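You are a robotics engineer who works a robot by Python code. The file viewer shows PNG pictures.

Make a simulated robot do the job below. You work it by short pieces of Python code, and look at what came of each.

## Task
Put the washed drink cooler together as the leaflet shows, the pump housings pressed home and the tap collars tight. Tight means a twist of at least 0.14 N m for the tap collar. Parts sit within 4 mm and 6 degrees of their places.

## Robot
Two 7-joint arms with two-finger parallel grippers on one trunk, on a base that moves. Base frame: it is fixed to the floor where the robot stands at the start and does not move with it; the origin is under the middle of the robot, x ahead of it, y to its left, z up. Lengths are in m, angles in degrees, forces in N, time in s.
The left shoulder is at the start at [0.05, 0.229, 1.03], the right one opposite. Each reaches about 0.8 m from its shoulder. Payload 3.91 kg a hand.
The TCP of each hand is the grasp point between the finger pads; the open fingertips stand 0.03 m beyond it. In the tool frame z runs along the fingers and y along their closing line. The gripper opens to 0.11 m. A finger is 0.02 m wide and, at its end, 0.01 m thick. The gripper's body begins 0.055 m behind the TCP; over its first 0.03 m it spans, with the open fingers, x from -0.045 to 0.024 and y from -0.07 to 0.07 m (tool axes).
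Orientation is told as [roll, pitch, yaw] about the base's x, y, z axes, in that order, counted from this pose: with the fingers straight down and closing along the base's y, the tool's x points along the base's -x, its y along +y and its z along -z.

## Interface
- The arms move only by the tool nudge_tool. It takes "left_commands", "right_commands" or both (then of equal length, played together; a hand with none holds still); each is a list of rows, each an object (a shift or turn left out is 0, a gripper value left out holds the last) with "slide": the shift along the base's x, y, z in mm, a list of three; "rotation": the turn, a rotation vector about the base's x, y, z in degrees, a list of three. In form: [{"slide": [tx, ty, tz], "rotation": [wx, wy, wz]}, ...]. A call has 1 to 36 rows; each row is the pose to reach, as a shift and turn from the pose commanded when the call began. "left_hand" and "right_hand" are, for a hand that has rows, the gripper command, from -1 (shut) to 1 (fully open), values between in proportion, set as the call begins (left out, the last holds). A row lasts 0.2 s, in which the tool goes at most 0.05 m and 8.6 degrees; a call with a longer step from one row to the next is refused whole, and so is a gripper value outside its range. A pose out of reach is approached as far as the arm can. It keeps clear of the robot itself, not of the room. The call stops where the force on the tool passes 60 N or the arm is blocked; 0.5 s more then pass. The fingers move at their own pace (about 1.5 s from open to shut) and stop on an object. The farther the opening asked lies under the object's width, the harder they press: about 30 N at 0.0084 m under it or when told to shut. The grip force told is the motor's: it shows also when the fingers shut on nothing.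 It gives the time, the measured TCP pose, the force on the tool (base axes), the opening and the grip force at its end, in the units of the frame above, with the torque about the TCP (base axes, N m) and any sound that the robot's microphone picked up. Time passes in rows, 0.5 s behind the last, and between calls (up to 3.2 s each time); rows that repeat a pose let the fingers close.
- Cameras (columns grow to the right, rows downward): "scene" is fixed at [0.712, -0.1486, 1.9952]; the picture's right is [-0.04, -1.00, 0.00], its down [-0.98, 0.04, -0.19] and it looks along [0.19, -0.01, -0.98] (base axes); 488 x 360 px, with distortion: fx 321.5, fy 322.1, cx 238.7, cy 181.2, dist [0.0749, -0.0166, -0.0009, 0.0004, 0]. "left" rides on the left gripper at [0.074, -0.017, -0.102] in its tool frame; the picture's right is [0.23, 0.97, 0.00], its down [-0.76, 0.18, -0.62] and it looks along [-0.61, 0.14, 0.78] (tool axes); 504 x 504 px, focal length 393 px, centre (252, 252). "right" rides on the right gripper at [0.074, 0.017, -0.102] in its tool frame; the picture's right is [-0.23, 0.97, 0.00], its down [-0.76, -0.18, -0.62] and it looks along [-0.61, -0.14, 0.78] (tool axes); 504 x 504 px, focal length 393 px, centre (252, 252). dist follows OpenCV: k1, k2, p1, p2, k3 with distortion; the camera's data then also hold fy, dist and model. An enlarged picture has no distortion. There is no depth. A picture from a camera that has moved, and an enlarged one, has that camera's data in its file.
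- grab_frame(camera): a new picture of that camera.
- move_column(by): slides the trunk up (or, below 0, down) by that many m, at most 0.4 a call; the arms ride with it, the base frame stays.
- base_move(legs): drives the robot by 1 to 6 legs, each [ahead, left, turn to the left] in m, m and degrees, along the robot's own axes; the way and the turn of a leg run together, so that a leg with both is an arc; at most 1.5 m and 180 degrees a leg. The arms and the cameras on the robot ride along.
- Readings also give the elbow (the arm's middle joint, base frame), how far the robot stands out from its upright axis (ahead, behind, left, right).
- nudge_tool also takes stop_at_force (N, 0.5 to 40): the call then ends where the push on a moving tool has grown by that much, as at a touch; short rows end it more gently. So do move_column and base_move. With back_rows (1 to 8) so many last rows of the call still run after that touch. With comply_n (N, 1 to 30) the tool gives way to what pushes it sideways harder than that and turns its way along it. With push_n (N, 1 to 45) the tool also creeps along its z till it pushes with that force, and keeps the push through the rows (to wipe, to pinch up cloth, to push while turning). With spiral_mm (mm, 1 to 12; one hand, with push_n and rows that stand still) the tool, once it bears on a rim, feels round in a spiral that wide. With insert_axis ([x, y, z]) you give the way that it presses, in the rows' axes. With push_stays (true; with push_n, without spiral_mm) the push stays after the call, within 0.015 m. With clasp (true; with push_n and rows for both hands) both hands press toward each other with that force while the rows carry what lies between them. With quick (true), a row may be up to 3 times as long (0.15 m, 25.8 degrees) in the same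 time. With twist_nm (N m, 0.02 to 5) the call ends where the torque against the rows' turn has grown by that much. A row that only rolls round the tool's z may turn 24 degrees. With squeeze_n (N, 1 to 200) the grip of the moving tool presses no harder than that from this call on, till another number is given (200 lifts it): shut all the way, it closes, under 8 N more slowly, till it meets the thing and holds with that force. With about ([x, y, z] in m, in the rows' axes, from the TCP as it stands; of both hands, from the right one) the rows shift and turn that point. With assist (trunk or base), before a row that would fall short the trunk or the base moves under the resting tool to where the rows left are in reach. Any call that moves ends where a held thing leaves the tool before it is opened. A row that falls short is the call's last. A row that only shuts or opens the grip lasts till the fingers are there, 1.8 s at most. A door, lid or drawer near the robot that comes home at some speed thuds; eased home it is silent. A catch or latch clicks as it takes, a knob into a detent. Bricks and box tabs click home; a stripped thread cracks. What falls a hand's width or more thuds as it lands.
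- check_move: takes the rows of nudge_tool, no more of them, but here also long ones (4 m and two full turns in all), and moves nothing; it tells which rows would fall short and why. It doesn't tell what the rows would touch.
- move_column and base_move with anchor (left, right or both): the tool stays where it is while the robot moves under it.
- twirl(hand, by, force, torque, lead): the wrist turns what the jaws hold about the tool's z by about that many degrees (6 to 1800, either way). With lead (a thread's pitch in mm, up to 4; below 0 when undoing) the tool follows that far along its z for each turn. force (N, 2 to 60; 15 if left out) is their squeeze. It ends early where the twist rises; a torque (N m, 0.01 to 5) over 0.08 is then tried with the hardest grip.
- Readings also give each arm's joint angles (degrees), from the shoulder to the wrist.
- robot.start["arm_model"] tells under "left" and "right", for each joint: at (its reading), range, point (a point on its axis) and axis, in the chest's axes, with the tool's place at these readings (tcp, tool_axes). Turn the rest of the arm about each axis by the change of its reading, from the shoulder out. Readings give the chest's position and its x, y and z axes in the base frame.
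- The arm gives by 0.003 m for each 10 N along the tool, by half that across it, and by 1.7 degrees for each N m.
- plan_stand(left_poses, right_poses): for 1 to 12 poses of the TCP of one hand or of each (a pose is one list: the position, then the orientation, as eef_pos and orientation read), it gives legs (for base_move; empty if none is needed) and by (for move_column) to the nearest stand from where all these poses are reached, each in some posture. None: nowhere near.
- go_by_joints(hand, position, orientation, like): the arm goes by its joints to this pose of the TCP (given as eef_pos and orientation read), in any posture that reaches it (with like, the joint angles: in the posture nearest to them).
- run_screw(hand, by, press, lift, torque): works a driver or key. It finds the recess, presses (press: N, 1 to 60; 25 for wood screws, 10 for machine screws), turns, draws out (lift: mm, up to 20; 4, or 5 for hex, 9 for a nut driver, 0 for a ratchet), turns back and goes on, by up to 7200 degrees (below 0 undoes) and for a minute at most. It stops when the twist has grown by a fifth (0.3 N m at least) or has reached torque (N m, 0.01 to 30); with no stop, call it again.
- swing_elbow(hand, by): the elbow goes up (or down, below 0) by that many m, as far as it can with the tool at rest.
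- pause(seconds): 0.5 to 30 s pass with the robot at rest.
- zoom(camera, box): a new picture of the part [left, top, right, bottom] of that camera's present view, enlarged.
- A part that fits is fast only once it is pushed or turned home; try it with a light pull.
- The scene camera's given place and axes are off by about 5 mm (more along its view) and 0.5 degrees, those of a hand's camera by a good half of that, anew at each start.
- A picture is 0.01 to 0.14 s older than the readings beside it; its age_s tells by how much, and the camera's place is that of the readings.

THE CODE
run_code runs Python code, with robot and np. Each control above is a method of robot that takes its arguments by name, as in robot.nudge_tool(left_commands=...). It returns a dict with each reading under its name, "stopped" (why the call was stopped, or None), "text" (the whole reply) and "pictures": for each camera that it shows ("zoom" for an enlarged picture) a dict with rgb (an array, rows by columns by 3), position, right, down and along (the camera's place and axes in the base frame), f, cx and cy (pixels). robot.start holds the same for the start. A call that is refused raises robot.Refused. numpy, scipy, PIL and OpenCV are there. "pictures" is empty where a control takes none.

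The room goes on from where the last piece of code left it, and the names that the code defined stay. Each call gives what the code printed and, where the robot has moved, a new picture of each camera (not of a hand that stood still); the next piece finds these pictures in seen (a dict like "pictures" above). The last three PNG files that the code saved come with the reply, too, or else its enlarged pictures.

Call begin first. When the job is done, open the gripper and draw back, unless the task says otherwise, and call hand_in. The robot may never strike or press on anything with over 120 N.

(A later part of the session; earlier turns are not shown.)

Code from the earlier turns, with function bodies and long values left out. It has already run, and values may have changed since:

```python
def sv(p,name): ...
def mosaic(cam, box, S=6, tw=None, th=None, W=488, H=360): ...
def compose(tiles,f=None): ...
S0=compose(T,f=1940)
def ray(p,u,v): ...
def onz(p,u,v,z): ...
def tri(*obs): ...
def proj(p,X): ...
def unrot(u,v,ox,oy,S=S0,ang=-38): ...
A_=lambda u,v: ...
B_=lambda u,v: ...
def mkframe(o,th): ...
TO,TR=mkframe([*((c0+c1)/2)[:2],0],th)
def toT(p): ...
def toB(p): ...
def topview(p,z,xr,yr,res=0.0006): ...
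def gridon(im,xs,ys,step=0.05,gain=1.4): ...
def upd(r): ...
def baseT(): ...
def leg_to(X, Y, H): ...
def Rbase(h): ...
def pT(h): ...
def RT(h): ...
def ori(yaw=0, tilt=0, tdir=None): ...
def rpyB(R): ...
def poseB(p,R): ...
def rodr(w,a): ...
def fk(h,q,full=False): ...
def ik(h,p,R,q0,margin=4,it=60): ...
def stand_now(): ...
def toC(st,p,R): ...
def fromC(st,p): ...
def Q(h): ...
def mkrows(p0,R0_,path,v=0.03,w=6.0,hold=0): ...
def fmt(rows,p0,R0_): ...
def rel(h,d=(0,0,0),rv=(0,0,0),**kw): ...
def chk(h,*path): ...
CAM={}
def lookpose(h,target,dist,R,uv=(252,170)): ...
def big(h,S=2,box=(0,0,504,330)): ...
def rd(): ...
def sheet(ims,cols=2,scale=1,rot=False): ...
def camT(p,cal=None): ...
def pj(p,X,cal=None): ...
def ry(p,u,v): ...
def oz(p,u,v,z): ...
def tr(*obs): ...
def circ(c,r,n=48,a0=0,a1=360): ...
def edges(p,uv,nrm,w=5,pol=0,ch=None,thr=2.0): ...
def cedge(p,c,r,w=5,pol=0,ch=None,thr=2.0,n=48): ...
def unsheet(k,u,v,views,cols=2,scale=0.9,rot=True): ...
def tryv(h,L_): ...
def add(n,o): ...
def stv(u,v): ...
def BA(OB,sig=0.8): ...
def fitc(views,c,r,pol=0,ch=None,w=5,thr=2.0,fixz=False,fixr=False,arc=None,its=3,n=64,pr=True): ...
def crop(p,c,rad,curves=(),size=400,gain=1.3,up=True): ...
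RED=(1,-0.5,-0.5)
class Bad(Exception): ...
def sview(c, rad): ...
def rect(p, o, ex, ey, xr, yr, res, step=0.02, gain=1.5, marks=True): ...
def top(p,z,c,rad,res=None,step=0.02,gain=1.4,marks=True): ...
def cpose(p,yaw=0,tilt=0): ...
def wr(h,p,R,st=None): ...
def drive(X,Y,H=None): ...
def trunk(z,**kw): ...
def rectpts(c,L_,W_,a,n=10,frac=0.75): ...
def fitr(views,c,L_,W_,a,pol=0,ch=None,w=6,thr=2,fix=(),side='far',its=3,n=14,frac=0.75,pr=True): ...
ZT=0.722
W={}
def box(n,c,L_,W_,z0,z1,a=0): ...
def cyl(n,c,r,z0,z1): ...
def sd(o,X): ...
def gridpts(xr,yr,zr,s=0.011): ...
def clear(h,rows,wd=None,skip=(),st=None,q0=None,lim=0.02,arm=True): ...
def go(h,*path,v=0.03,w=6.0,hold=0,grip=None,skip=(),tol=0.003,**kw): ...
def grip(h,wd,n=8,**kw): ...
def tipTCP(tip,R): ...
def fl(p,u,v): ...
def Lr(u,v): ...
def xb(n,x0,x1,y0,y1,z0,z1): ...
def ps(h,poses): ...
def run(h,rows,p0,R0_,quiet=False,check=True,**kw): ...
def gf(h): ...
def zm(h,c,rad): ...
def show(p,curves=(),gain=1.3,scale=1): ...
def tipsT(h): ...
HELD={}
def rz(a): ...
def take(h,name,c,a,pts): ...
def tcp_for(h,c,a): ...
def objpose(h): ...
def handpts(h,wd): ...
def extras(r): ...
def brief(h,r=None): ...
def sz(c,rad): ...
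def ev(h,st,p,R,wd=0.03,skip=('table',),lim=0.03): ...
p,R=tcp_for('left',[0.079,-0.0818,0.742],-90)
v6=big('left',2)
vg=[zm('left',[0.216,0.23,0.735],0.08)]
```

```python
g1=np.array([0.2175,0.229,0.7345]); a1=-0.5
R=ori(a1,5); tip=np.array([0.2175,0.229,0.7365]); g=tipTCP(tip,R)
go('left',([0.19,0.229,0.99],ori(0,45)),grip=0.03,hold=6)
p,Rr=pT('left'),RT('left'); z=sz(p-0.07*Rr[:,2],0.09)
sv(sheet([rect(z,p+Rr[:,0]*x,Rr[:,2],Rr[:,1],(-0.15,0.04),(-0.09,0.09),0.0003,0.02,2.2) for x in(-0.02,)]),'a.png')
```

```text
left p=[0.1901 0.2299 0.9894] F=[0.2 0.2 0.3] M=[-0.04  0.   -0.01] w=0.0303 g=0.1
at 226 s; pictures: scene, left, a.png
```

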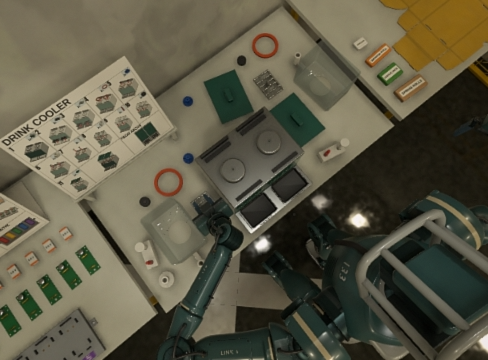

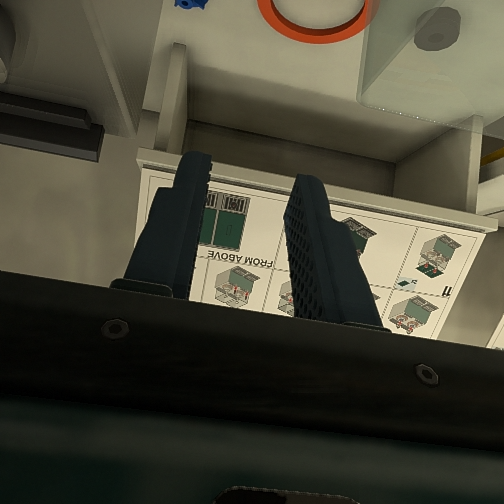

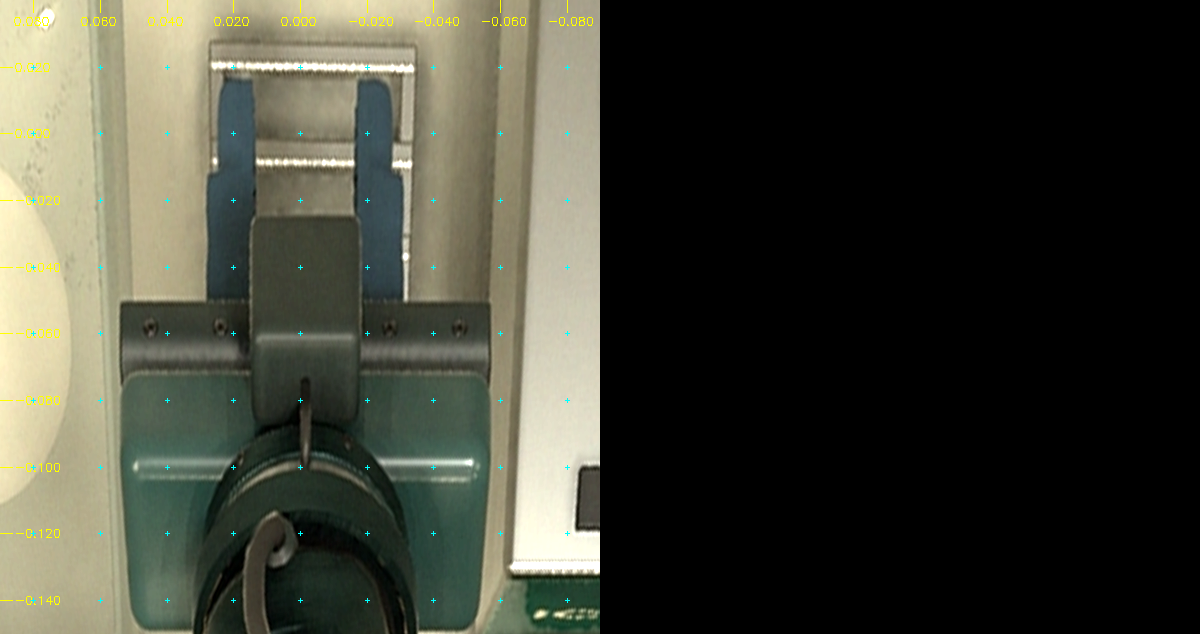

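```python
BODY=np.concatenate([gridpts((-0.024,0.024),(-0.057,0.057),(-0.105,-0.055)),gridpts((-0.045,-0.02),(-0.018,0.018),(-0.095,-0.055))])
R=ori(a1,5); g=tipTCP(tip,R); print(clear('left',[(g,R)]))
go('left',([g[0],g[1],0.98],R)); go('left',(g+[0,0,0.03],R),hold=2)
v4=zm('left',g1,0.07)
gf1=fitr([v4],g1,0.110,0.077,a1,w=8,fix=(2,3,4),side='far')
sv(show(v4,[rectpts(g1,0.110,0.077,a1)[0],rectpts([*g1[:2],0.746],0.026,0.008,a1,3)[0]],1.5,1),'a.png')
```

```text
{('fing', 'table'): 0.0136, ('body', 'mach'): 0.0134, ('body', 'bowl1'): 0.0124, ('fing', 'grid1'): -0.0094}
left p=[0.2156 0.2287 0.9816] F=[-0.3  0.2  0.3] M=[-0.03 -0.03 -0.01] w=0.0303 g=0.1  
left p=[0.2134 0.2281 0.7951] F=[ 0.1 -0.4 -0.6] M=[ 0.   -0.03  0.01] w=0.0303 g=0.0  
rect [ 0.2145  0.2296  0.7345  0.11    0.077  -1.0833] [22] 0.18
at 229 s; pictures: scene, left, a.png
```

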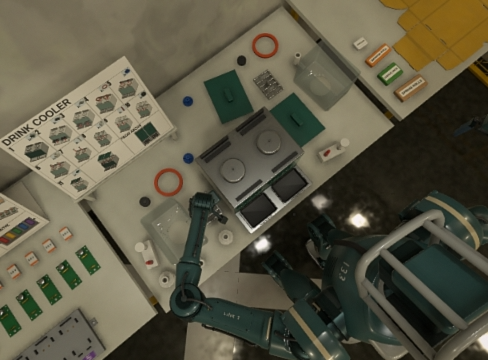

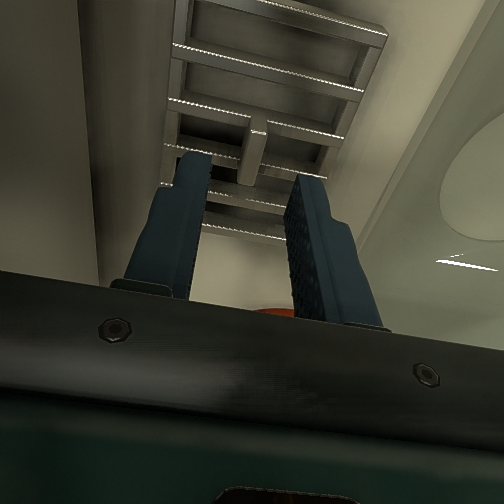

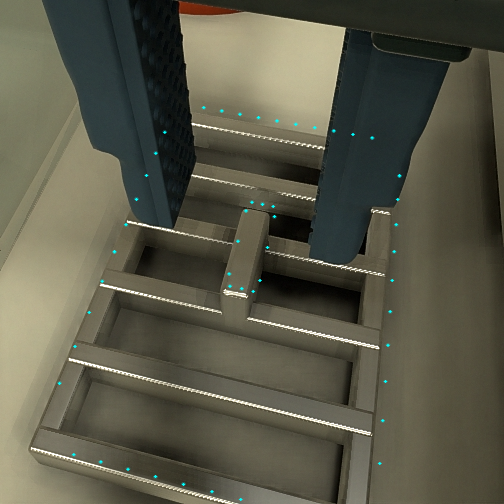

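```python
r=go('left',(g+[0,0.0005,-0.001],R),v=0.004,stop_at_force=3,skip=('grid1','table'))
grip('left',0,squeeze_n=25)
GRIDP=gridpts((-0.055,0.055),(-0.0385,0.0385),(0,0.011))
take('left','grid1',[0.2175,0.229,ZT],a1,GRIDP); HELD['left']['c'][1]=0
rel('left',(0,0,0.03),skip='all',v=0.015,hold=3)
rel('left',(0,0,0.25),skip=('table',))
go('left',([0.08,0.229,1.05],None))
```

```text
left p=[0.2163 0.2305 0.7648] F=[-0.1 -0.8  0.3] M=[ 0.01 -0.01 -0.02] w=0.0303 g=0.1  
left p=[0.2166 0.2301 0.7643] F=[-0.   0.2  0.2] M=[-0.03  0.01  0.02] w=0.0073 g=24.9  
left p=[0.216  0.2313 0.7953] F=[-0.1 -0.3 -0.8] M=[ 0.02 -0.    0.  ] w=0.0073 g=24.8  
left p=[0.2152 0.2299 1.0451] F=[-0.3 -0.5 -0.8] M=[-0.02  0.04 -0.03] w=0.0073 g=25.0  
left p=[0.0797 0.228  1.0496] F=[-0.4  0.8 -1.4] M=[-0.02 -0.01 -0.03] w=0.0073 g=25.5
at 239 s; pictures: scene, left
```

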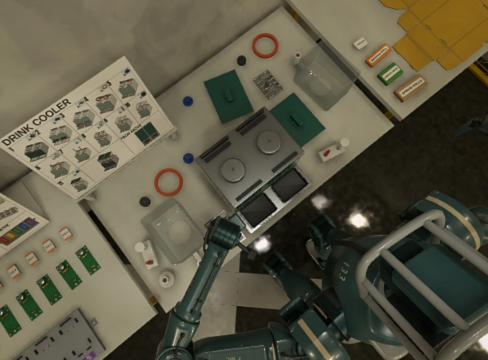

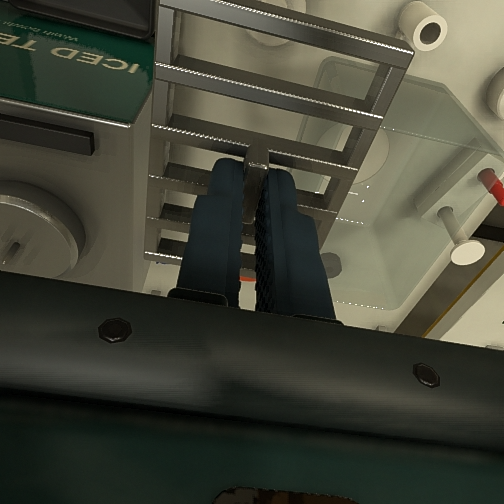

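```python
pr=gf('right'); print('fence foot',oz(pr,276,301,0.0),oz(pr,122,302,0.0),oz(pr,122,302,0.15))
drive(-0.30,-0.55)
p,R=tcp_for('left',[0.10,-0.45,ZT],-90); print(p,clear('left',[(p,R)]),wr('left',p,R))
go('left',([p[0],p[1],1.02],R)); go('left',(p+[0,0,0.012],R),hold=1)
r=go('left',(p-[0,0,0.01],R),v=0.003,stop_at_force=3,skip='all'); print(objpose('left')[0])
```

```text
fence foot [ 0.0545 -1.6351  0.    ] [-0.597  -1.7184  0.    ] [-0.5451 -1.5566  0.15  ]
stand [-0.305 -0.547 -0.48   1.156]
[ 0.1002 -0.4491  0.7643] {('fing', 'table'): 0.0115, ('held', 'table'): 0.0, ('cam', 'tube2'): 0.0148} (0.424, -0.202)
left p=[ 0.0999 -0.45    1.0197] F=[-0.1 -0.  -0.7] M=[ 0.    0.04 -0.01] w=0.0073 g=24.9  
left p=[ 0.0989 -0.4498  0.7758] F=[-0.1  0.3 -0.6] M=[-0.01 -0.01  0.  ] w=0.0073 g=24.8  
left p=[ 0.1001 -0.4484  0.7653] F=[-0.2 -0.5  0.7] M=[-0.05 -0.05  0.01] w=0.0073 g=25.2 STOP stopped in row 7 (left hand): the force on the tool changed by as much as was asked 
[ 0.1    -0.4494  0.723 ]
at 252 s; pictures: scene, right, left
```

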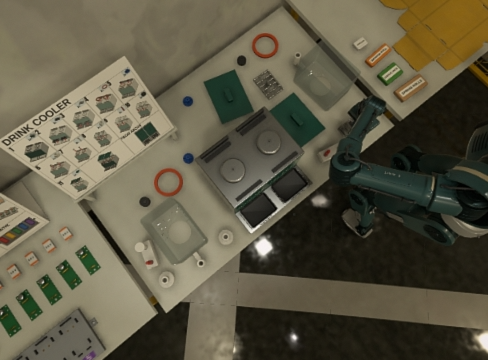

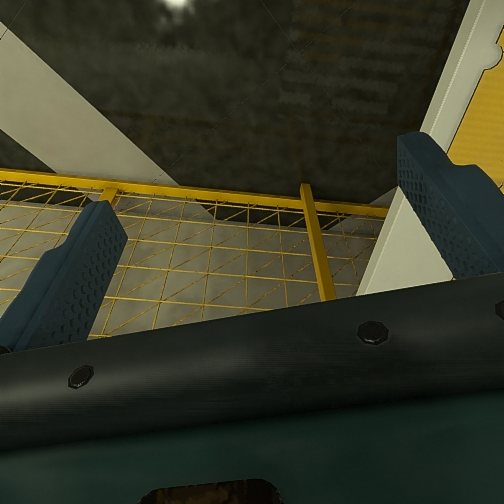

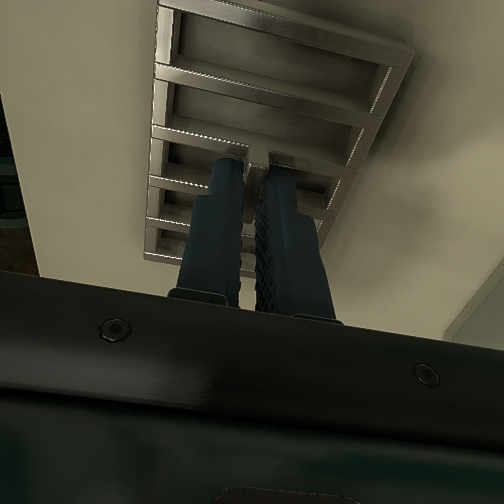

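```python
grip('left',0.032); HELD.pop('left'); box('grid1',(0.10,-0.45),0.077,0.11,ZT,0.744)
rel('left',(0,0,0.05),skip='all',v=0.015)
R=ori(0,12); tip=np.array([0.10,-0.45,0.7285]); g=tipTCP(tip,R)
go('left',([0.09,-0.45,0.93],None),([0.07,-0.45,0.93],R)); go('left',(g+[-0.01,0,0.05],R),hold=2)
def tv(p):
    h=p['cam']; Rb=TR@p['R']; Rc=Rb@CAM[h][1]; q=dict(p)
    q.update(position=toB(p['p'])+Rb@CAM[h][0],right=Rc[:,0],down=Rc[:,1],along=Rc[:,2]); return q
v4=tv(zm('left',[0.10,-0.45,0.732],0.075))
sv(top(v4,0.732,(0.10,-0.45),(0.05,0.07),0.0002,0.01,1.6),'a.png')
```

```text
left p=[ 0.1    -0.4485  0.7653] F=[ 0.1  0.1 -0.1] M=[ 0.02 -0.    0.01] w=0.0322 g=0.1  
left p=[ 0.0994 -0.4483  0.8159] F=[ 0.4 -0.4 -0.9] M=[0. 0. 0.] w=0.0322 g=0.1  
left p=[ 0.0698 -0.4494  0.9298] F=[0.  0.2 0.2] M=[0.   0.04 0.01] w=0.0322 g=0.1  
left p=[ 0.0828 -0.4498  0.8072] F=[-0.2 -0.3 -0.3] M=[-0.02  0.01 -0.01] w=0.0322 g=0.1
at 261 s; pictures: scene, left, a.png
```

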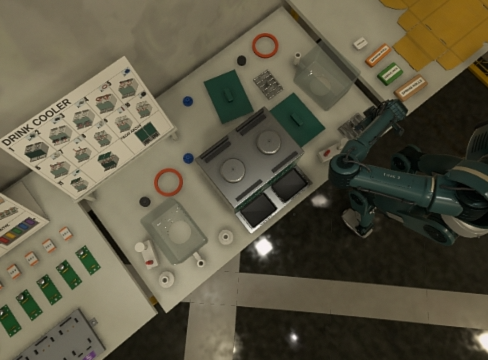

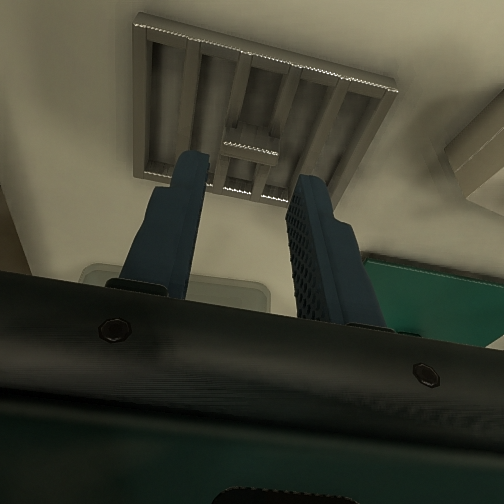

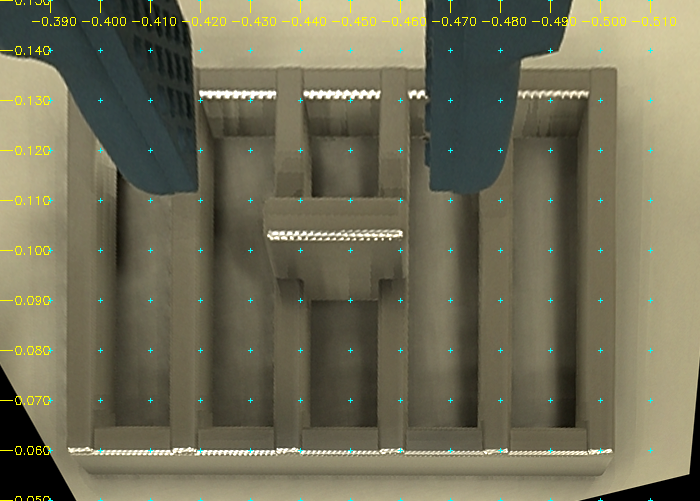

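```python
gc=np.array([0.098,-0.4482,ZT]); R=ori(-0.2,12); g=tipTCP(gc+[0,0,0.0065],R)
r=go('left',(g+[0,0,0.018],R),(g,R),v=0.004,stop_at_force=3,skip=('grid1','table'))
assert not r['stopped']
grip('left',0,squeeze_n=25)
HELD['left']=dict(n='grid1',c=R.T@(gc-g),R=R.T@rz(-90.2),pts=GRIDP); W.pop('grid1')
rel('left',(0,0,0.03),skip='all',v=0.015,hold=3)
rel('left',(0,0,0.22),skip=('table',))
drive(-0.33,-0.03)
p,R=tcp_for('left',[0.079,0.0785,0.745],-90); print(p,clear('left',[(p,R)]),wr('left',p,R))
go('left',([0.04,p[1],1.0],R),([0.04,p[1],0.85],R),(p+[-0.004,0,0.032],R),hold=2)
v5=tv(zm('left',[0.079,0.0785,0.765],0.085))
sv(sheet([top(v5,0.762,(0.079,0.0785),(0.055,0.07),0.0002,0.01,1.8),top(v5,objpose('left')[0][2]+0.010,(0.079,0.0785),(0.055,0.07),0.0002,0.01,1.8)]),'a.png'); print(objpose('left')[0])
```

```text
left p=[ 0.0922 -0.4474  0.7574] F=[ 0.3 -0.3  0. ] M=[ 0.02 -0.04  0.04] w=0.0322 g=0.1  
left p=[ 0.0921 -0.4474  0.7574] F=[-0.1 -0.   0.1] M=[0.03 0.03 0.01] w=0.0266 g=23.4  
left p=[ 0.0926 -0.4474  0.7876] F=[ 0.1 -0.1 -0.4] M=[ 0.   -0.01  0.01] w=0.0266 g=24.0  
left p=[ 0.0928 -0.4474  1.0076] F=[ 0.2  0.1 -1.3] M=[-0.01 -0.01 -0.01] w=0.0266 g=24.0  
stand [-0.33  -0.026 -0.38   1.157]
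[0.0728 0.0785 0.7808] {('held', 'mach'): 0.0085, ('fing', 'shelf'): 0.0074, ('held', 'shelf'): 0.003, ('fing', 'trayL'): -0.0095, ('held', 'trayL'): -0.006} (0.386, -0.19)
left p=[0.067  0.0779 0.8117] F=[ 0.6 -0.4 -1.7] M=[-0.01 -0.   -0.01] w=0.0266 g=23.7  
[0.0732 0.0779 0.7759]
at 276 s; pictures: scene, right, left, a.png
```

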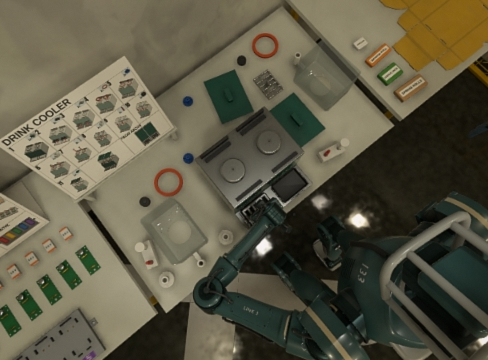

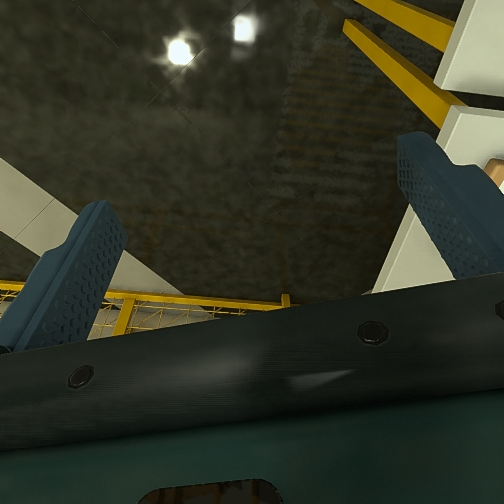

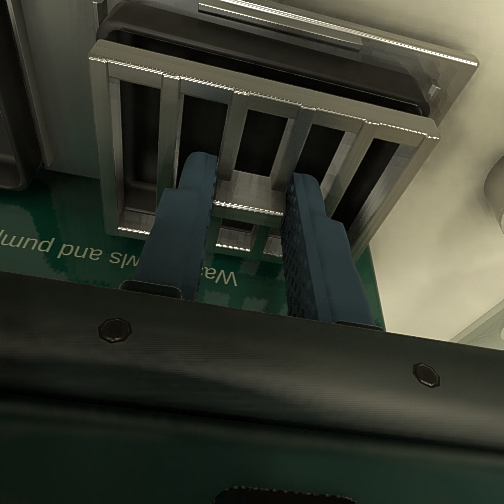

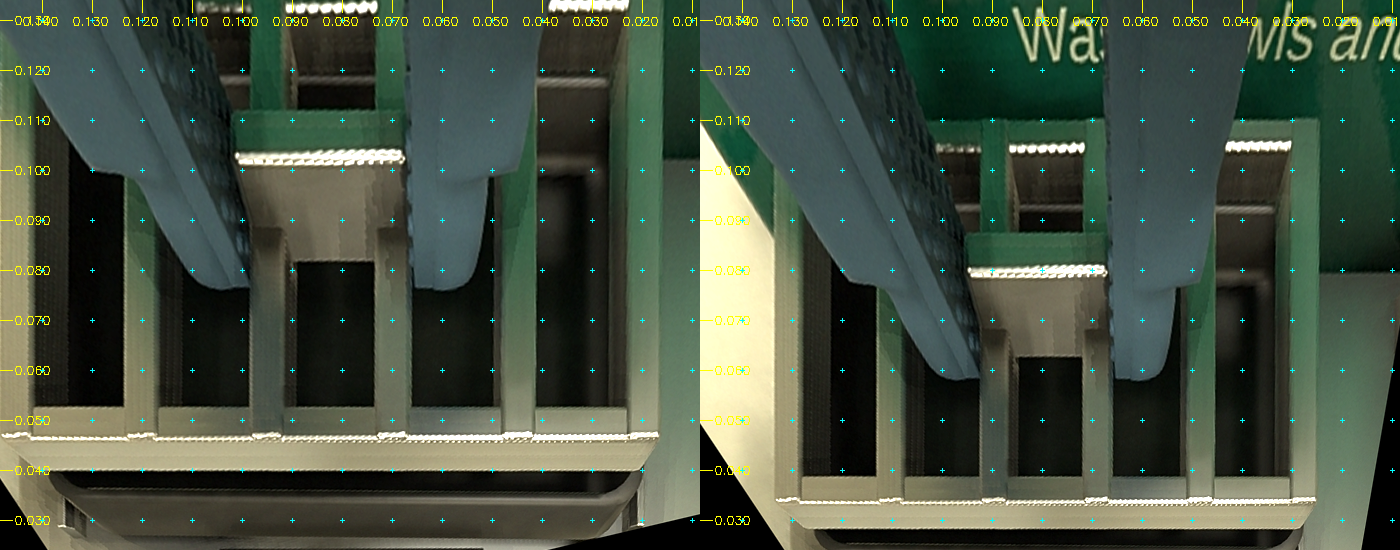

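```python
p0=pT('left'); R=RT('left')
r=go('left',(p0+[0.0046,0.0002,-0.006],R),(p0+[0.0046,0.0002,-0.040],R),v=0.003,stop_at_force=3,skip='all'); print(objpose('left')[0])
```

```text
left p=[0.0723 0.079  0.7811] F=[-0.2  0.2 -0.1] M=[0.02 0.01 0.02] w=0.0266 g=23.7 STOP stopped in row 14 (left hand): the force on the tool changed by as much as was asked 
[0.0785 0.0791 0.7452]
at 280 s; pictures: scene, left
```

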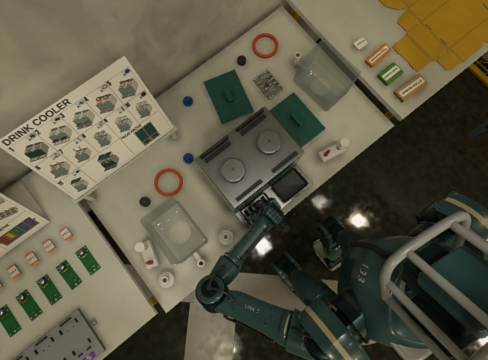

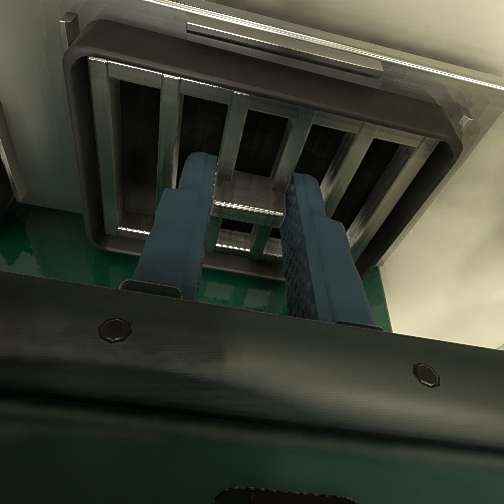

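```python
grip('left',0.032); HELD.pop('left'); box('gridL',(0.079,0.0785),0.01,0.03,0.742,0.768)
rel('left',-0.05*RT('left')[:,2],skip='all',v=0.01)
go('left',([0.03,0.08,0.95],None),([0.05,0.2,1.07],ori(0,0)))
drive(-0.31,-0.22); drive(-0.31,-0.22,-60); drive(-0.27,-0.22)
R=ori(-91.5,12); gc=np.array([0.467,-0.293,ZT]); g=tipTCP(gc+[0,0,0.0065],R)
print(clear('left',[(g,R)]),wr('left',g,R))
go('left',([0.40,-0.29,1.05],R),(g+[0,0.01,0.2],R),(g+[0,0.01,0.06],R),hold=2)
v4=tv(zm('left',gc+[0,0,0.01],0.075))
sv(top(v4,0.732,gc,(0.07,0.05),0.0002,0.01,1.6),'a.png')
```

```text
left p=[0.0723 0.079  0.7811] F=[-0.1  0.1 -0. ] M=[ 0.   -0.01 -0.03] w=0.0318 g=0.0  
left p=[0.0621 0.078  0.8311] F=[-0.7  0.4 -0.1] M=[ 0.03  0.   -0.01] w=0.0318 g=0.0  
left p=[0.0516 0.201  1.0695] F=[ 0.4  0.6 -0.7] M=[ 0.02  0.02 -0.01] w=0.0318 g=0.1  
stand [-0.307 -0.224 -0.38   1.158]
stand [ -0.31   -0.219 -60.08    1.158]
stand [ -0.271  -0.225 -59.98    1.158]
{('fing', 'table'): 0.0044, ('fing', 'grid2'): -0.0088} (0.567, -0.214)
left p=[ 0.4665 -0.2764  0.818 ] F=[-0.  -0.2 -0.3] M=[ 0.02 -0.02  0.01] w=0.0318 g=0.1
at 297 s; pictures: scene, right, left, a.png
```

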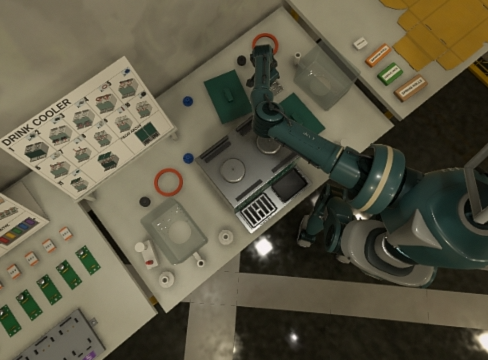

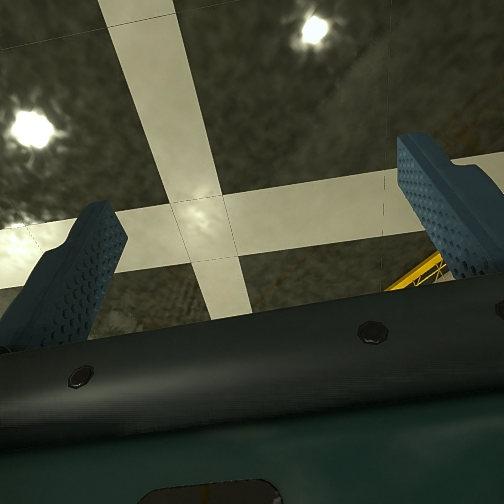

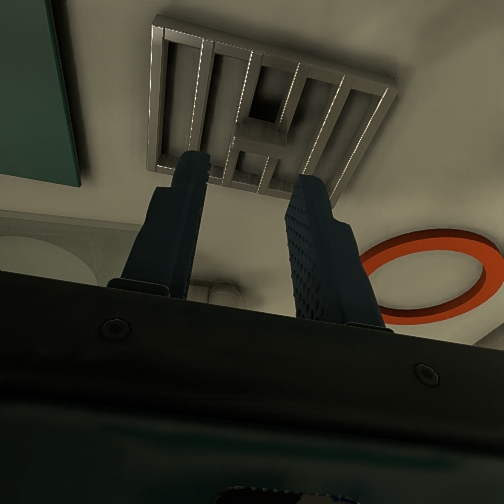

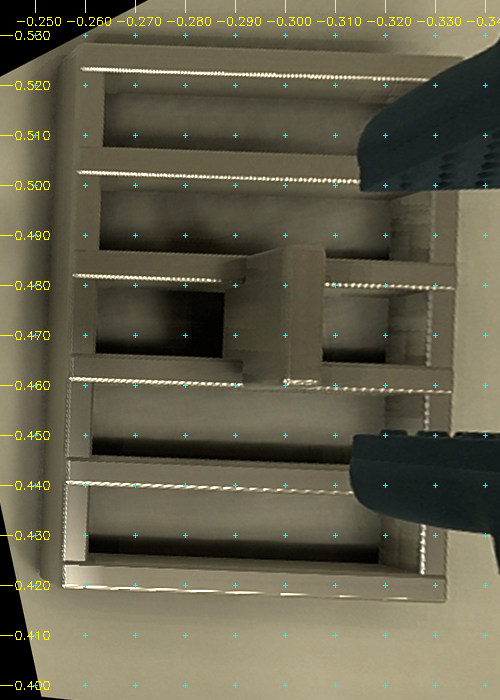

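```python
gc=np.array([0.4725,-0.2955,ZT]); R=ori(-91.9,12); g=tipTCP(gc+[0,0,0.0065],R)
r=go('left',(g+[0,0,0.018],R),(g,R),v=0.004,stop_at_force=3,skip=('grid2','table'))
assert not r['stopped']
grip('left',0,squeeze_n=25)
HELD['left']=dict(n='grid2',c=R.T@(gc-g),R=R.T@rz(-181.9),pts=GRIDP); W.pop('grid2')
rel('left',(0,0,0.03),skip='all',v=0.015,hold=3)
rel('left',(0,0,0.27),skip=('table',))
go('left',([0.22,-0.40,1.06],ori(-60,12)))
drive(-0.33,-0.2); drive(-0.33,-0.2,0)
p,R=tcp_for('left',[0.079,-0.0805,0.745],-90); print(p,clear('left',[(p,R)]),wr('left',p,R))
go('left',([0.04,p[1],1.0],R),([0.04,p[1],0.85],R),(p+[-0.004,0,0.032],R),hold=2)
v5=tv(zm('left',[0.079,-0.0805,0.765],0.09))
sv(sheet([top(v5,0.762,(0.075,-0.0805),(0.055,0.07),0.0002,0.01,1.8),top(v5,objpose('left')[0][2]+0.010,(0.075,-0.0805),(0.055,0.07),0.0002,0.01,1.8)]),'a.png'); print(objpose('left')[0])
```

```text
left p=[ 0.4726 -0.2884  0.758 ] F=[-0.5 -0.2 -0.7] M=[0.01 0.02 0.01] w=0.0318 g=0.0  
left p=[ 0.4727 -0.2885  0.7581] F=[-0.2 -0.   0. ] M=[ 0.04 -0.03  0.01] w=0.0269 g=23.8  
left p=[ 0.4735 -0.2877  0.7886] F=[-0.   0.2 -0.9] M=[ 0.01 -0.02  0.  ] w=0.0269 g=24.0  
left p=[ 0.4716 -0.2903  1.0577] F=[-0.2 -0.1 -0.8] M=[ 0.   -0.01 -0.01] w=0.0269 g=23.4  
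left p=[ 0.2224 -0.3991  1.0598] F=[ 0.7 -0.5 -1.6] M=[ 0.    0.04 -0.01] w=0.0269 g=23.5  
stand [ -0.331  -0.203 -60.08    1.172]
stand [-0.327 -0.2   -0.08   1.172]
[ 0.0728 -0.0805  0.7808] {('held', 'mach'): 0.0085, ('fing', 'shelf'): 0.0074, ('held', 'shelf'): 0.003, ('fing', 'trayR'): -0.0095, ('held', 'trayR'): -0.006} (0.388, -0.205)
left p=[ 0.0687 -0.0817  0.8136] F=[ 0.2 -0.1 -1.4] M=[0.01 0.02 0.02] w=0.0269 g=23.9  
[ 0.0749 -0.0818  0.7777]
at 317 s; pictures: scene, right, left, a.png
```

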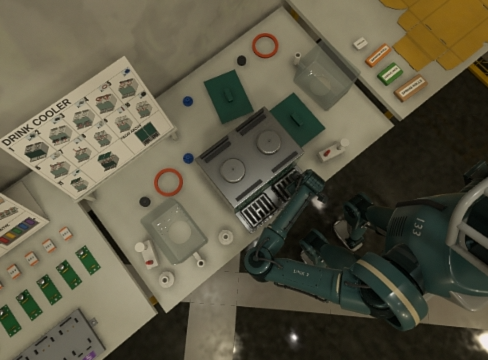

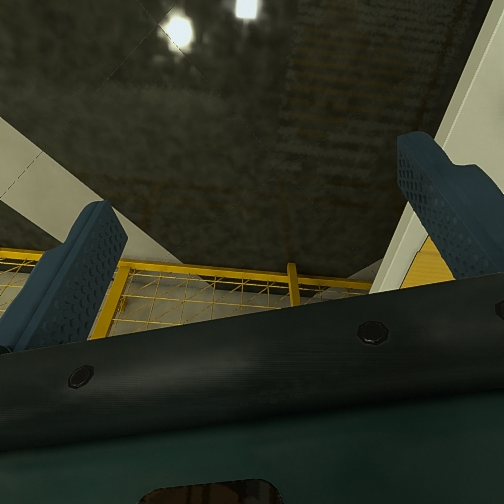

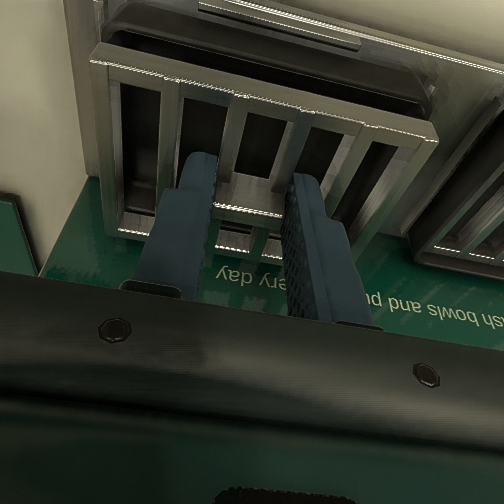

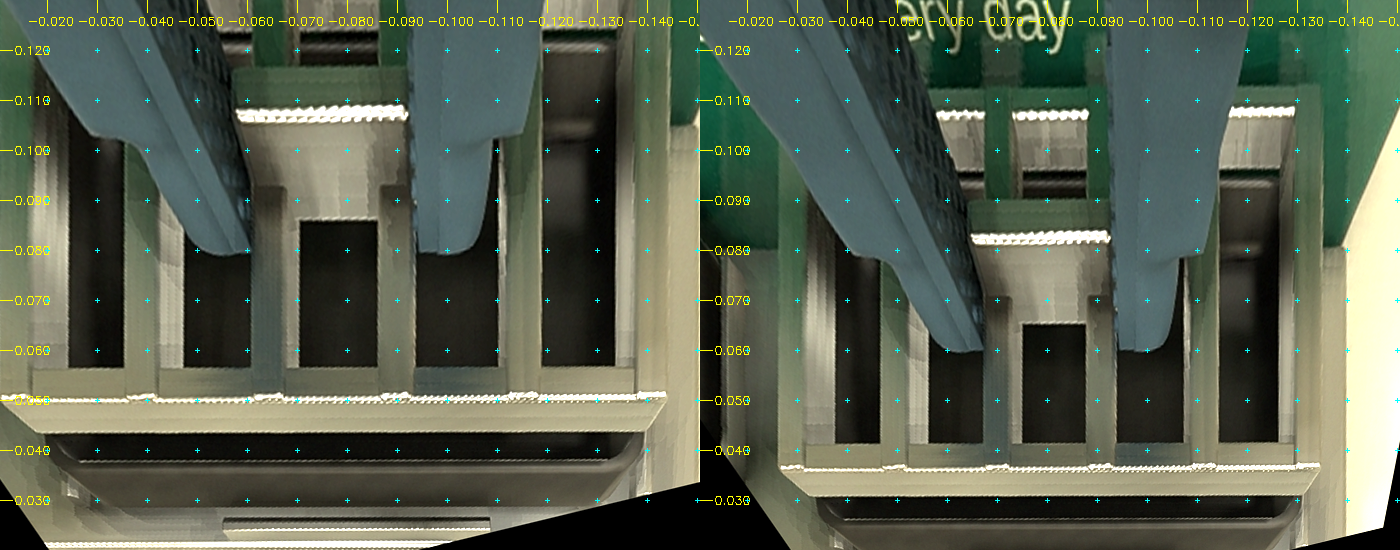

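```python
p0=pT('left'); R=RT('left')
r=go('left',(p0+[0.0045,0,-0.006],R),(p0+[0.0045,0,-0.042],R),v=0.003,stop_at_force=3,skip='all'); print(objpose('left')[0])
assert objpose('left')[0][2]<0.7475
grip('left',0.032); HELD.pop('left'); box('gridR',(0.079,-0.0805),0.01,0.03,0.742,0.768)
rel('left',-0.05*RT('left')[:,2],skip='all',v=0.01)
go('left',([0.03,-0.08,0.95],None),lookpose('left',[0.08,0.0,0.75],0.38,ori(-12,-12)),grip=0.11,hold=2)
v6=big('left',2)
sv(top(v6,0.758,(0.08,0),(0.07,0.17),0.0003,gain=1.6),'a.png')
```

```text
left p=[ 0.0729 -0.0802  0.7819] F=[-0.5 -0.1  0.4] M=[ 0.09 -0.02 -0.02] w=0.0269 g=23.9 STOP stopped in row 13 (left hand): the force on the tool changed by as much as was asked 
[ 0.0792 -0.0802  0.7461]
left p=[ 0.0729 -0.0802  0.7819] F=[-0.  -0.  -0.2] M=[ 0.01  0.01 -0.01] w=0.0314 g=0.1  
left p=[ 0.0611 -0.0804  0.8311] F=[ 0.1 -0.6 -0.7] M=[ 0.02 -0.01 -0.01] w=0.0314 g=0.1  
left p=[ 0.0377 -0.013   1.0021] F=[-0.5  0.4  0.2] M=[0.01 0.04 0.  ] w=0.1098 g=0.1
at 326 s; pictures: scene, left, a.png
```

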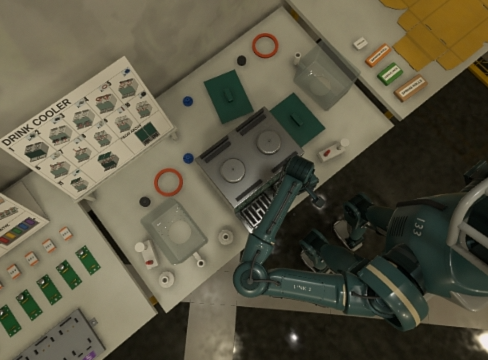

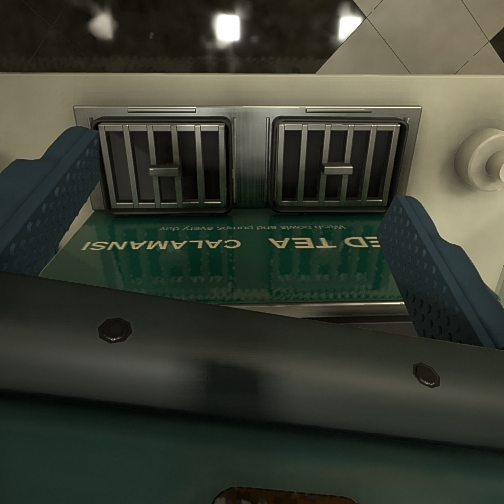

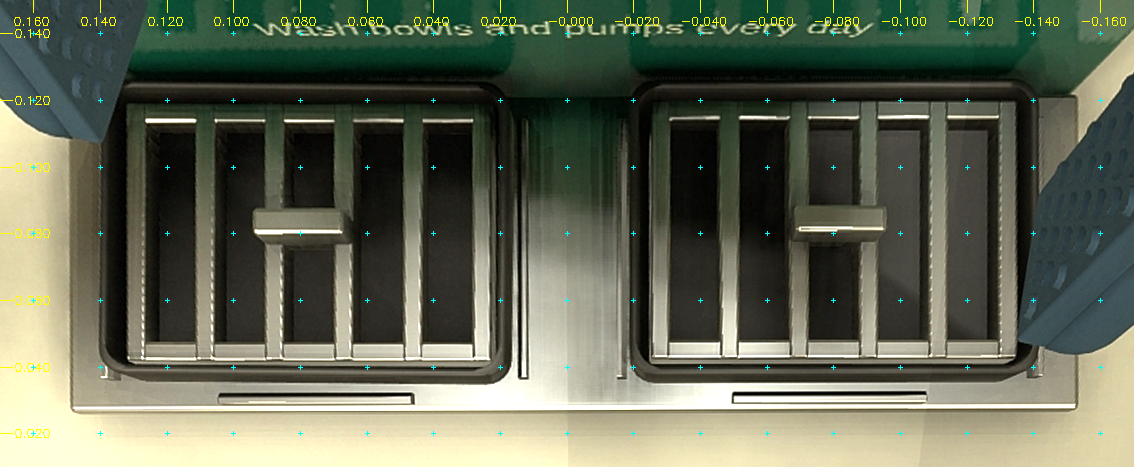

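```python
go('left',([0.06,0.15,1.08],ori(10,0)),grip=0.035)
drive(-0.31,0.12); trunk(1.21); drive(-0.31,0.12,-45); drive(-0.275,0.12)
rc=np.array([0.395,0.2853,ZT]); R=ori(0,0); g=tipTCP(rc+[0,-0.0503,0.0015],R); print(clear('left',[(g,R)]),wr('left',g,R))
go('left',([g[0],g[1],1.05],R),(g+[0,0,0.04],R),hold=2)
v4=tv(zm('left',rc+[0,0,0.008],0.08))
c=fitc([v4],[*rc[:2],0.7295],0.0569,pol=-1,ch=RED,w=12,arc='far',fixz=True,fixr=True); ci=fitc([v4],[*rc[:2],0.7295],0.0437,pol=1,ch=RED,w=12,arc='near',fixz=True,fixr=True)
sv(show(v4,[circ(c[:3],c[3]),circ(c[:3],0.0437)]),'a.png')
```

```text
left p=[0.0583 0.152  1.0785] F=[ 0.2 -0.4  0.5] M=[ 0.02 -0.02  0.  ] w=0.0424 g=0.0  
stand [-0.314  0.117 -0.38   1.172]
chest 1.2095
stand [ -0.31    0.118 -44.98    1.21 ]
stand [ -0.276   0.12  -44.98    1.21 ]
{('fing', 'table'): 0.0015, ('fing', 'ring1'): -0.0015} (0.544, -0.266)
left p=[0.3938 0.2362 0.794 ] F=[ 0.4  0.1 -0.4] M=[ 0.02  0.05 -0.01] w=0.0351 g=0.1  
circle [0.3931 0.2867 0.7295 0.0569] n [22] med px 0.17
circle [0.3935 0.2881 0.7295 0.0437] n [32] med px 0.38
at 340 s; pictures: scene, right, left, a.png
```

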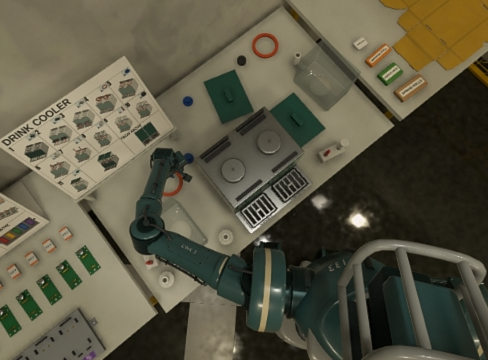

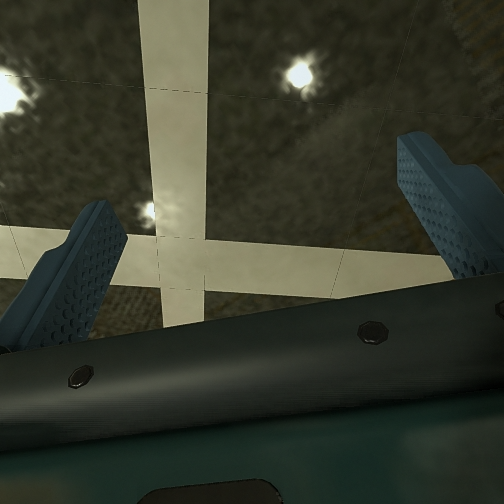

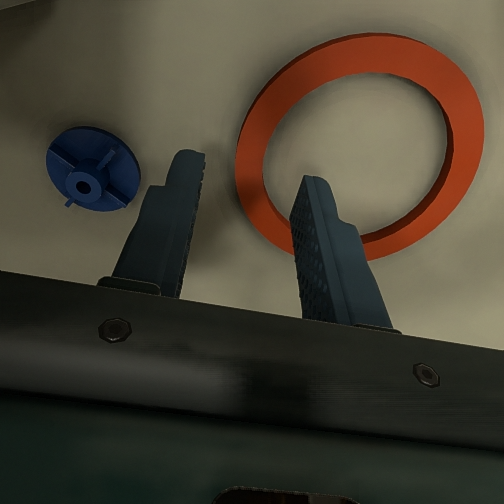

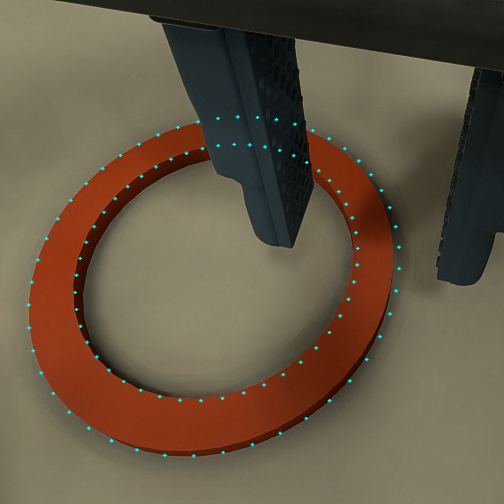

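```python
rc=np.array([0.3935,0.2875,ZT]); g=tipTCP(rc+[0,-0.0498,0.0],R)
r=go('left',(g+[0,0,0.012],R),(g-[0,0,0.006],R),v=0.003,stop_at_force=3,skip=('ring1','table')); print('tip',tipsT('left')[:,2].min())
rel('left',(0,0,0.001),skip='all')
grip('left',0,squeeze_n=25)
RINGP=np.concatenate([circ([0,0,z],r_,24) for z in(0,0.008) for r_ in(0.044,0.0569)])
HELD['left']=dict(n='ring1',c=R.T@np.array([0,0.0498,-0.031]),R=R.T,pts=RINGP); W.pop('ring1')
rel('left',(0,0,0.03),skip='all',v=0.015,hold=3)
rel('left',(0,0,0.25),skip=('table',),hold=2)
oc=objpose('left')[0]; v4=tv(zm('left',oc,0.08))
c=fitc([v4],oc+[0,0,0.008],0.0569,pol=-1,ch=RED,w=12,arc='far',fixz=True,fixr=True); ci=fitc([v4],oc+[0,0,0.008],0.0437,pol=1,ch=RED,w=12,arc='near',fixr=True); print(oc)
sv(show(v4,[circ(oc+[0,0,0.008],0.0569),circ(oc+[0,0,0.008],0.0437)]),'a.png')
```

```text
left p=[0.3945 0.2376 0.7491] F=[0.5 0.3 0.6] M=[ 0.   -0.01  0.  ] w=0.0351 g=0.2 STOP stopped in row 17 (left hand): the force on the tool changed by as much as was asked 
tip 0.7190825924089423
left p=[0.3941 0.2373 0.7506] F=[ 0.2  0.4 -0.5] M=[ 0.01 -0.01  0.  ] w=0.0351 g=0.0  
left p=[0.3942 0.2371 0.7507] F=[ 0.2 -0.1 -0. ] M=[0.   0.02 0.06] w=0.0121 g=22.4  
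left p=[0.3942 0.2369 0.7812] F=[-0.   0.1 -0.1] M=[-0.    0.01 -0.03] w=0.0121 g=22.6  
left p=[0.3936 0.2368 1.0315] F=[0.  0.3 0.7] M=[-0.03 -0.02 -0.02] w=0.0121 g=22.5  
circle [0.3917 0.2874 1.0084 0.0569] n [17] med px 0.53
circle [0.3926 0.288  1.0079 0.0437] n [30] med px 0.29
[0.3935 0.2866 1.0004]
at 351 s; pictures: scene, left, a.png
```

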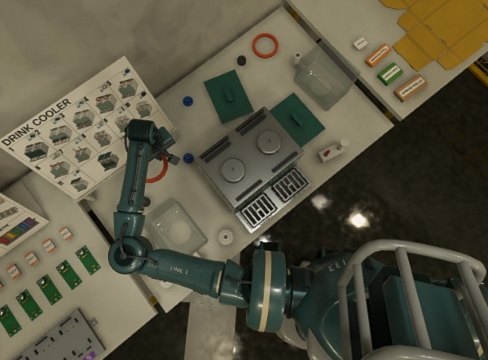

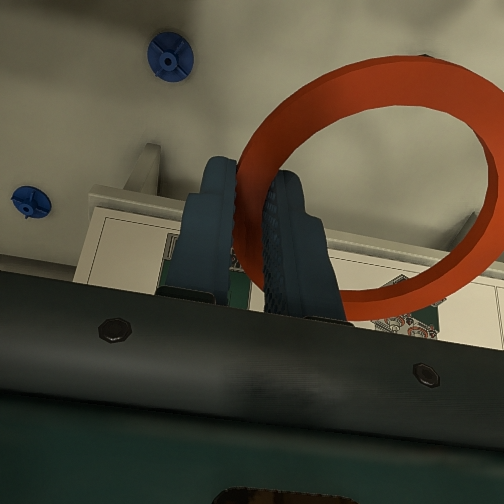

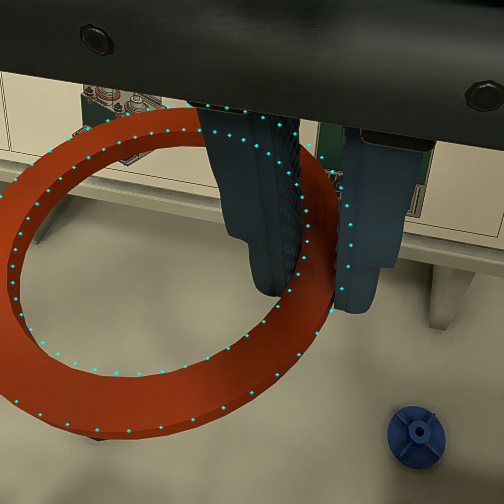

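```python
DL=np.array([0.2321,0.0786,0.935]); DR=np.array([0.2325,-0.0805,0.935])
p,R=tcp_for('left',DL+[0,0,0.012],0)
go('left',([p[0],p[1],1.03],R),(p,R),hold=2)
def ringdome(h,D):
    oc=objpose(h)[0]; v=tv(zm(h,oc,0.075))
    ci=fitc([v],oc+[0,0,0.008],0.0437,pol=1,ch=RED,w=12,arc='near',fixz=True,fixr=True); print('model',oc)
    im=show(v,[circ(ci[:3],0.0437),circ(D,0.0386),D+np.outer(np.linspace(0,0.021,4),[0,0,1])],1.6,1.5); return v,im
v4,im=ringdome('left',DL); sv(im,'a.png')
```

```text
left p=[0.2317 0.0291 0.9778] F=[-0.   0.  -0.7] M=[-0.04  0.02  0.03] w=0.0121 g=22.1  
circle [0.2305 0.0802 0.9549 0.0437] n [30] med px 0.31
model [0.2315 0.0789 0.9469]
at 354 s; pictures: scene, left, a.png
```

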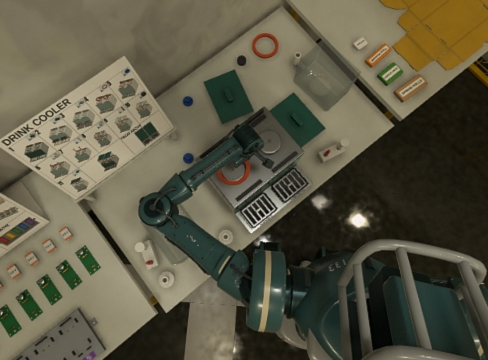

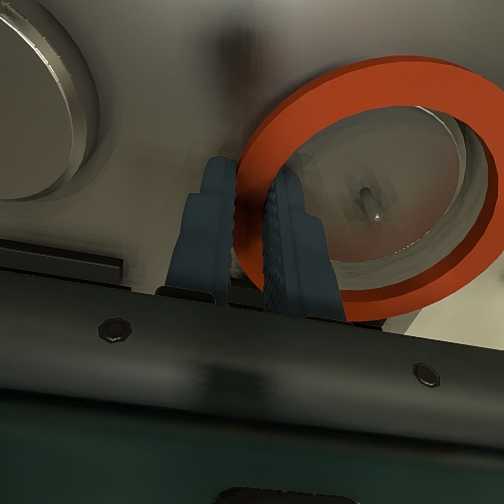

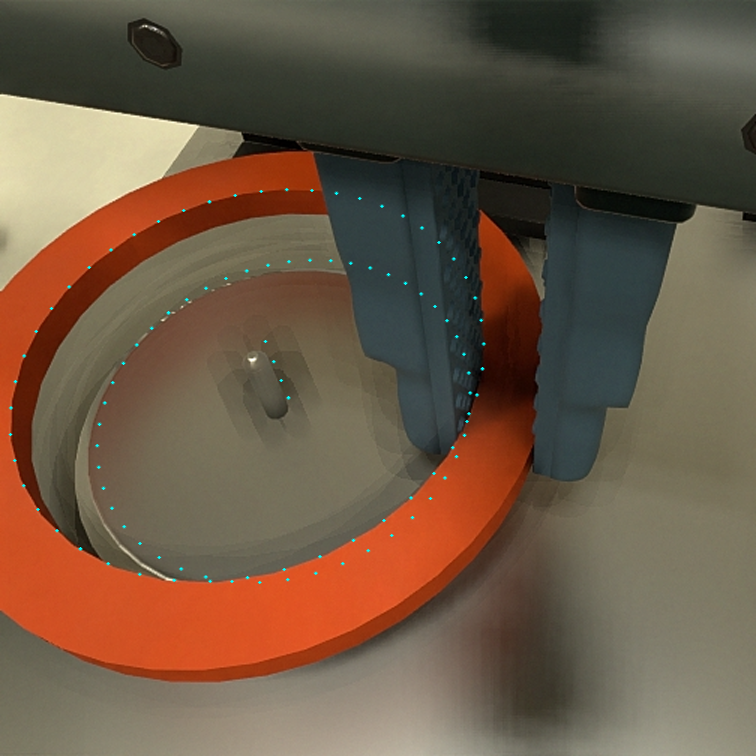

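```python
def unshow(v,u,w,scale): H,W_=v['rgb'].shape[:2]; return (v,(W_*scale-1-u+0.5)/scale-0.5,(H*scale-1-w+0.5)/scale-0.5)
base=oz(*unshow(v4,277,408,1.5),0.935); tipp=oz(*unshow(v4,254,359,1.5),0.9545); print(base,tipp)
d=np.array([*((base+tipp)[:2]/2-[0.2305,0.0802]),0]); print(d)
p0=pT('left')
r=go('left',(p0+d,None),(p0+d-[0,0,0.022],None),v=0.003,stop_at_force=3,skip='all'); print('tip',tipsT('left')[:,2].min())
v4,im=ringdome('left',DL); sv(im,'a.png')
```

```text
[0.2292 0.0799 0.935 ] [0.2286 0.0797 0.9545]
[-0.0016 -0.0004  0.    ]
left p=[0.2309 0.028  0.9619] F=[-0.3  0.2  0.5] M=[ 0.04  0.01 -0.02] w=0.012 g=22.1 STOP stopped in row 8 (left hand): the force on the tool changed by as much as was asked 
tip 0.931889573722406
circle [0.2299 0.0792 0.939  0.0437] n [30] med px 0.28
model [0.2309 0.0779 0.931 ]
at 356 s; pictures: scene, left, a.png
```

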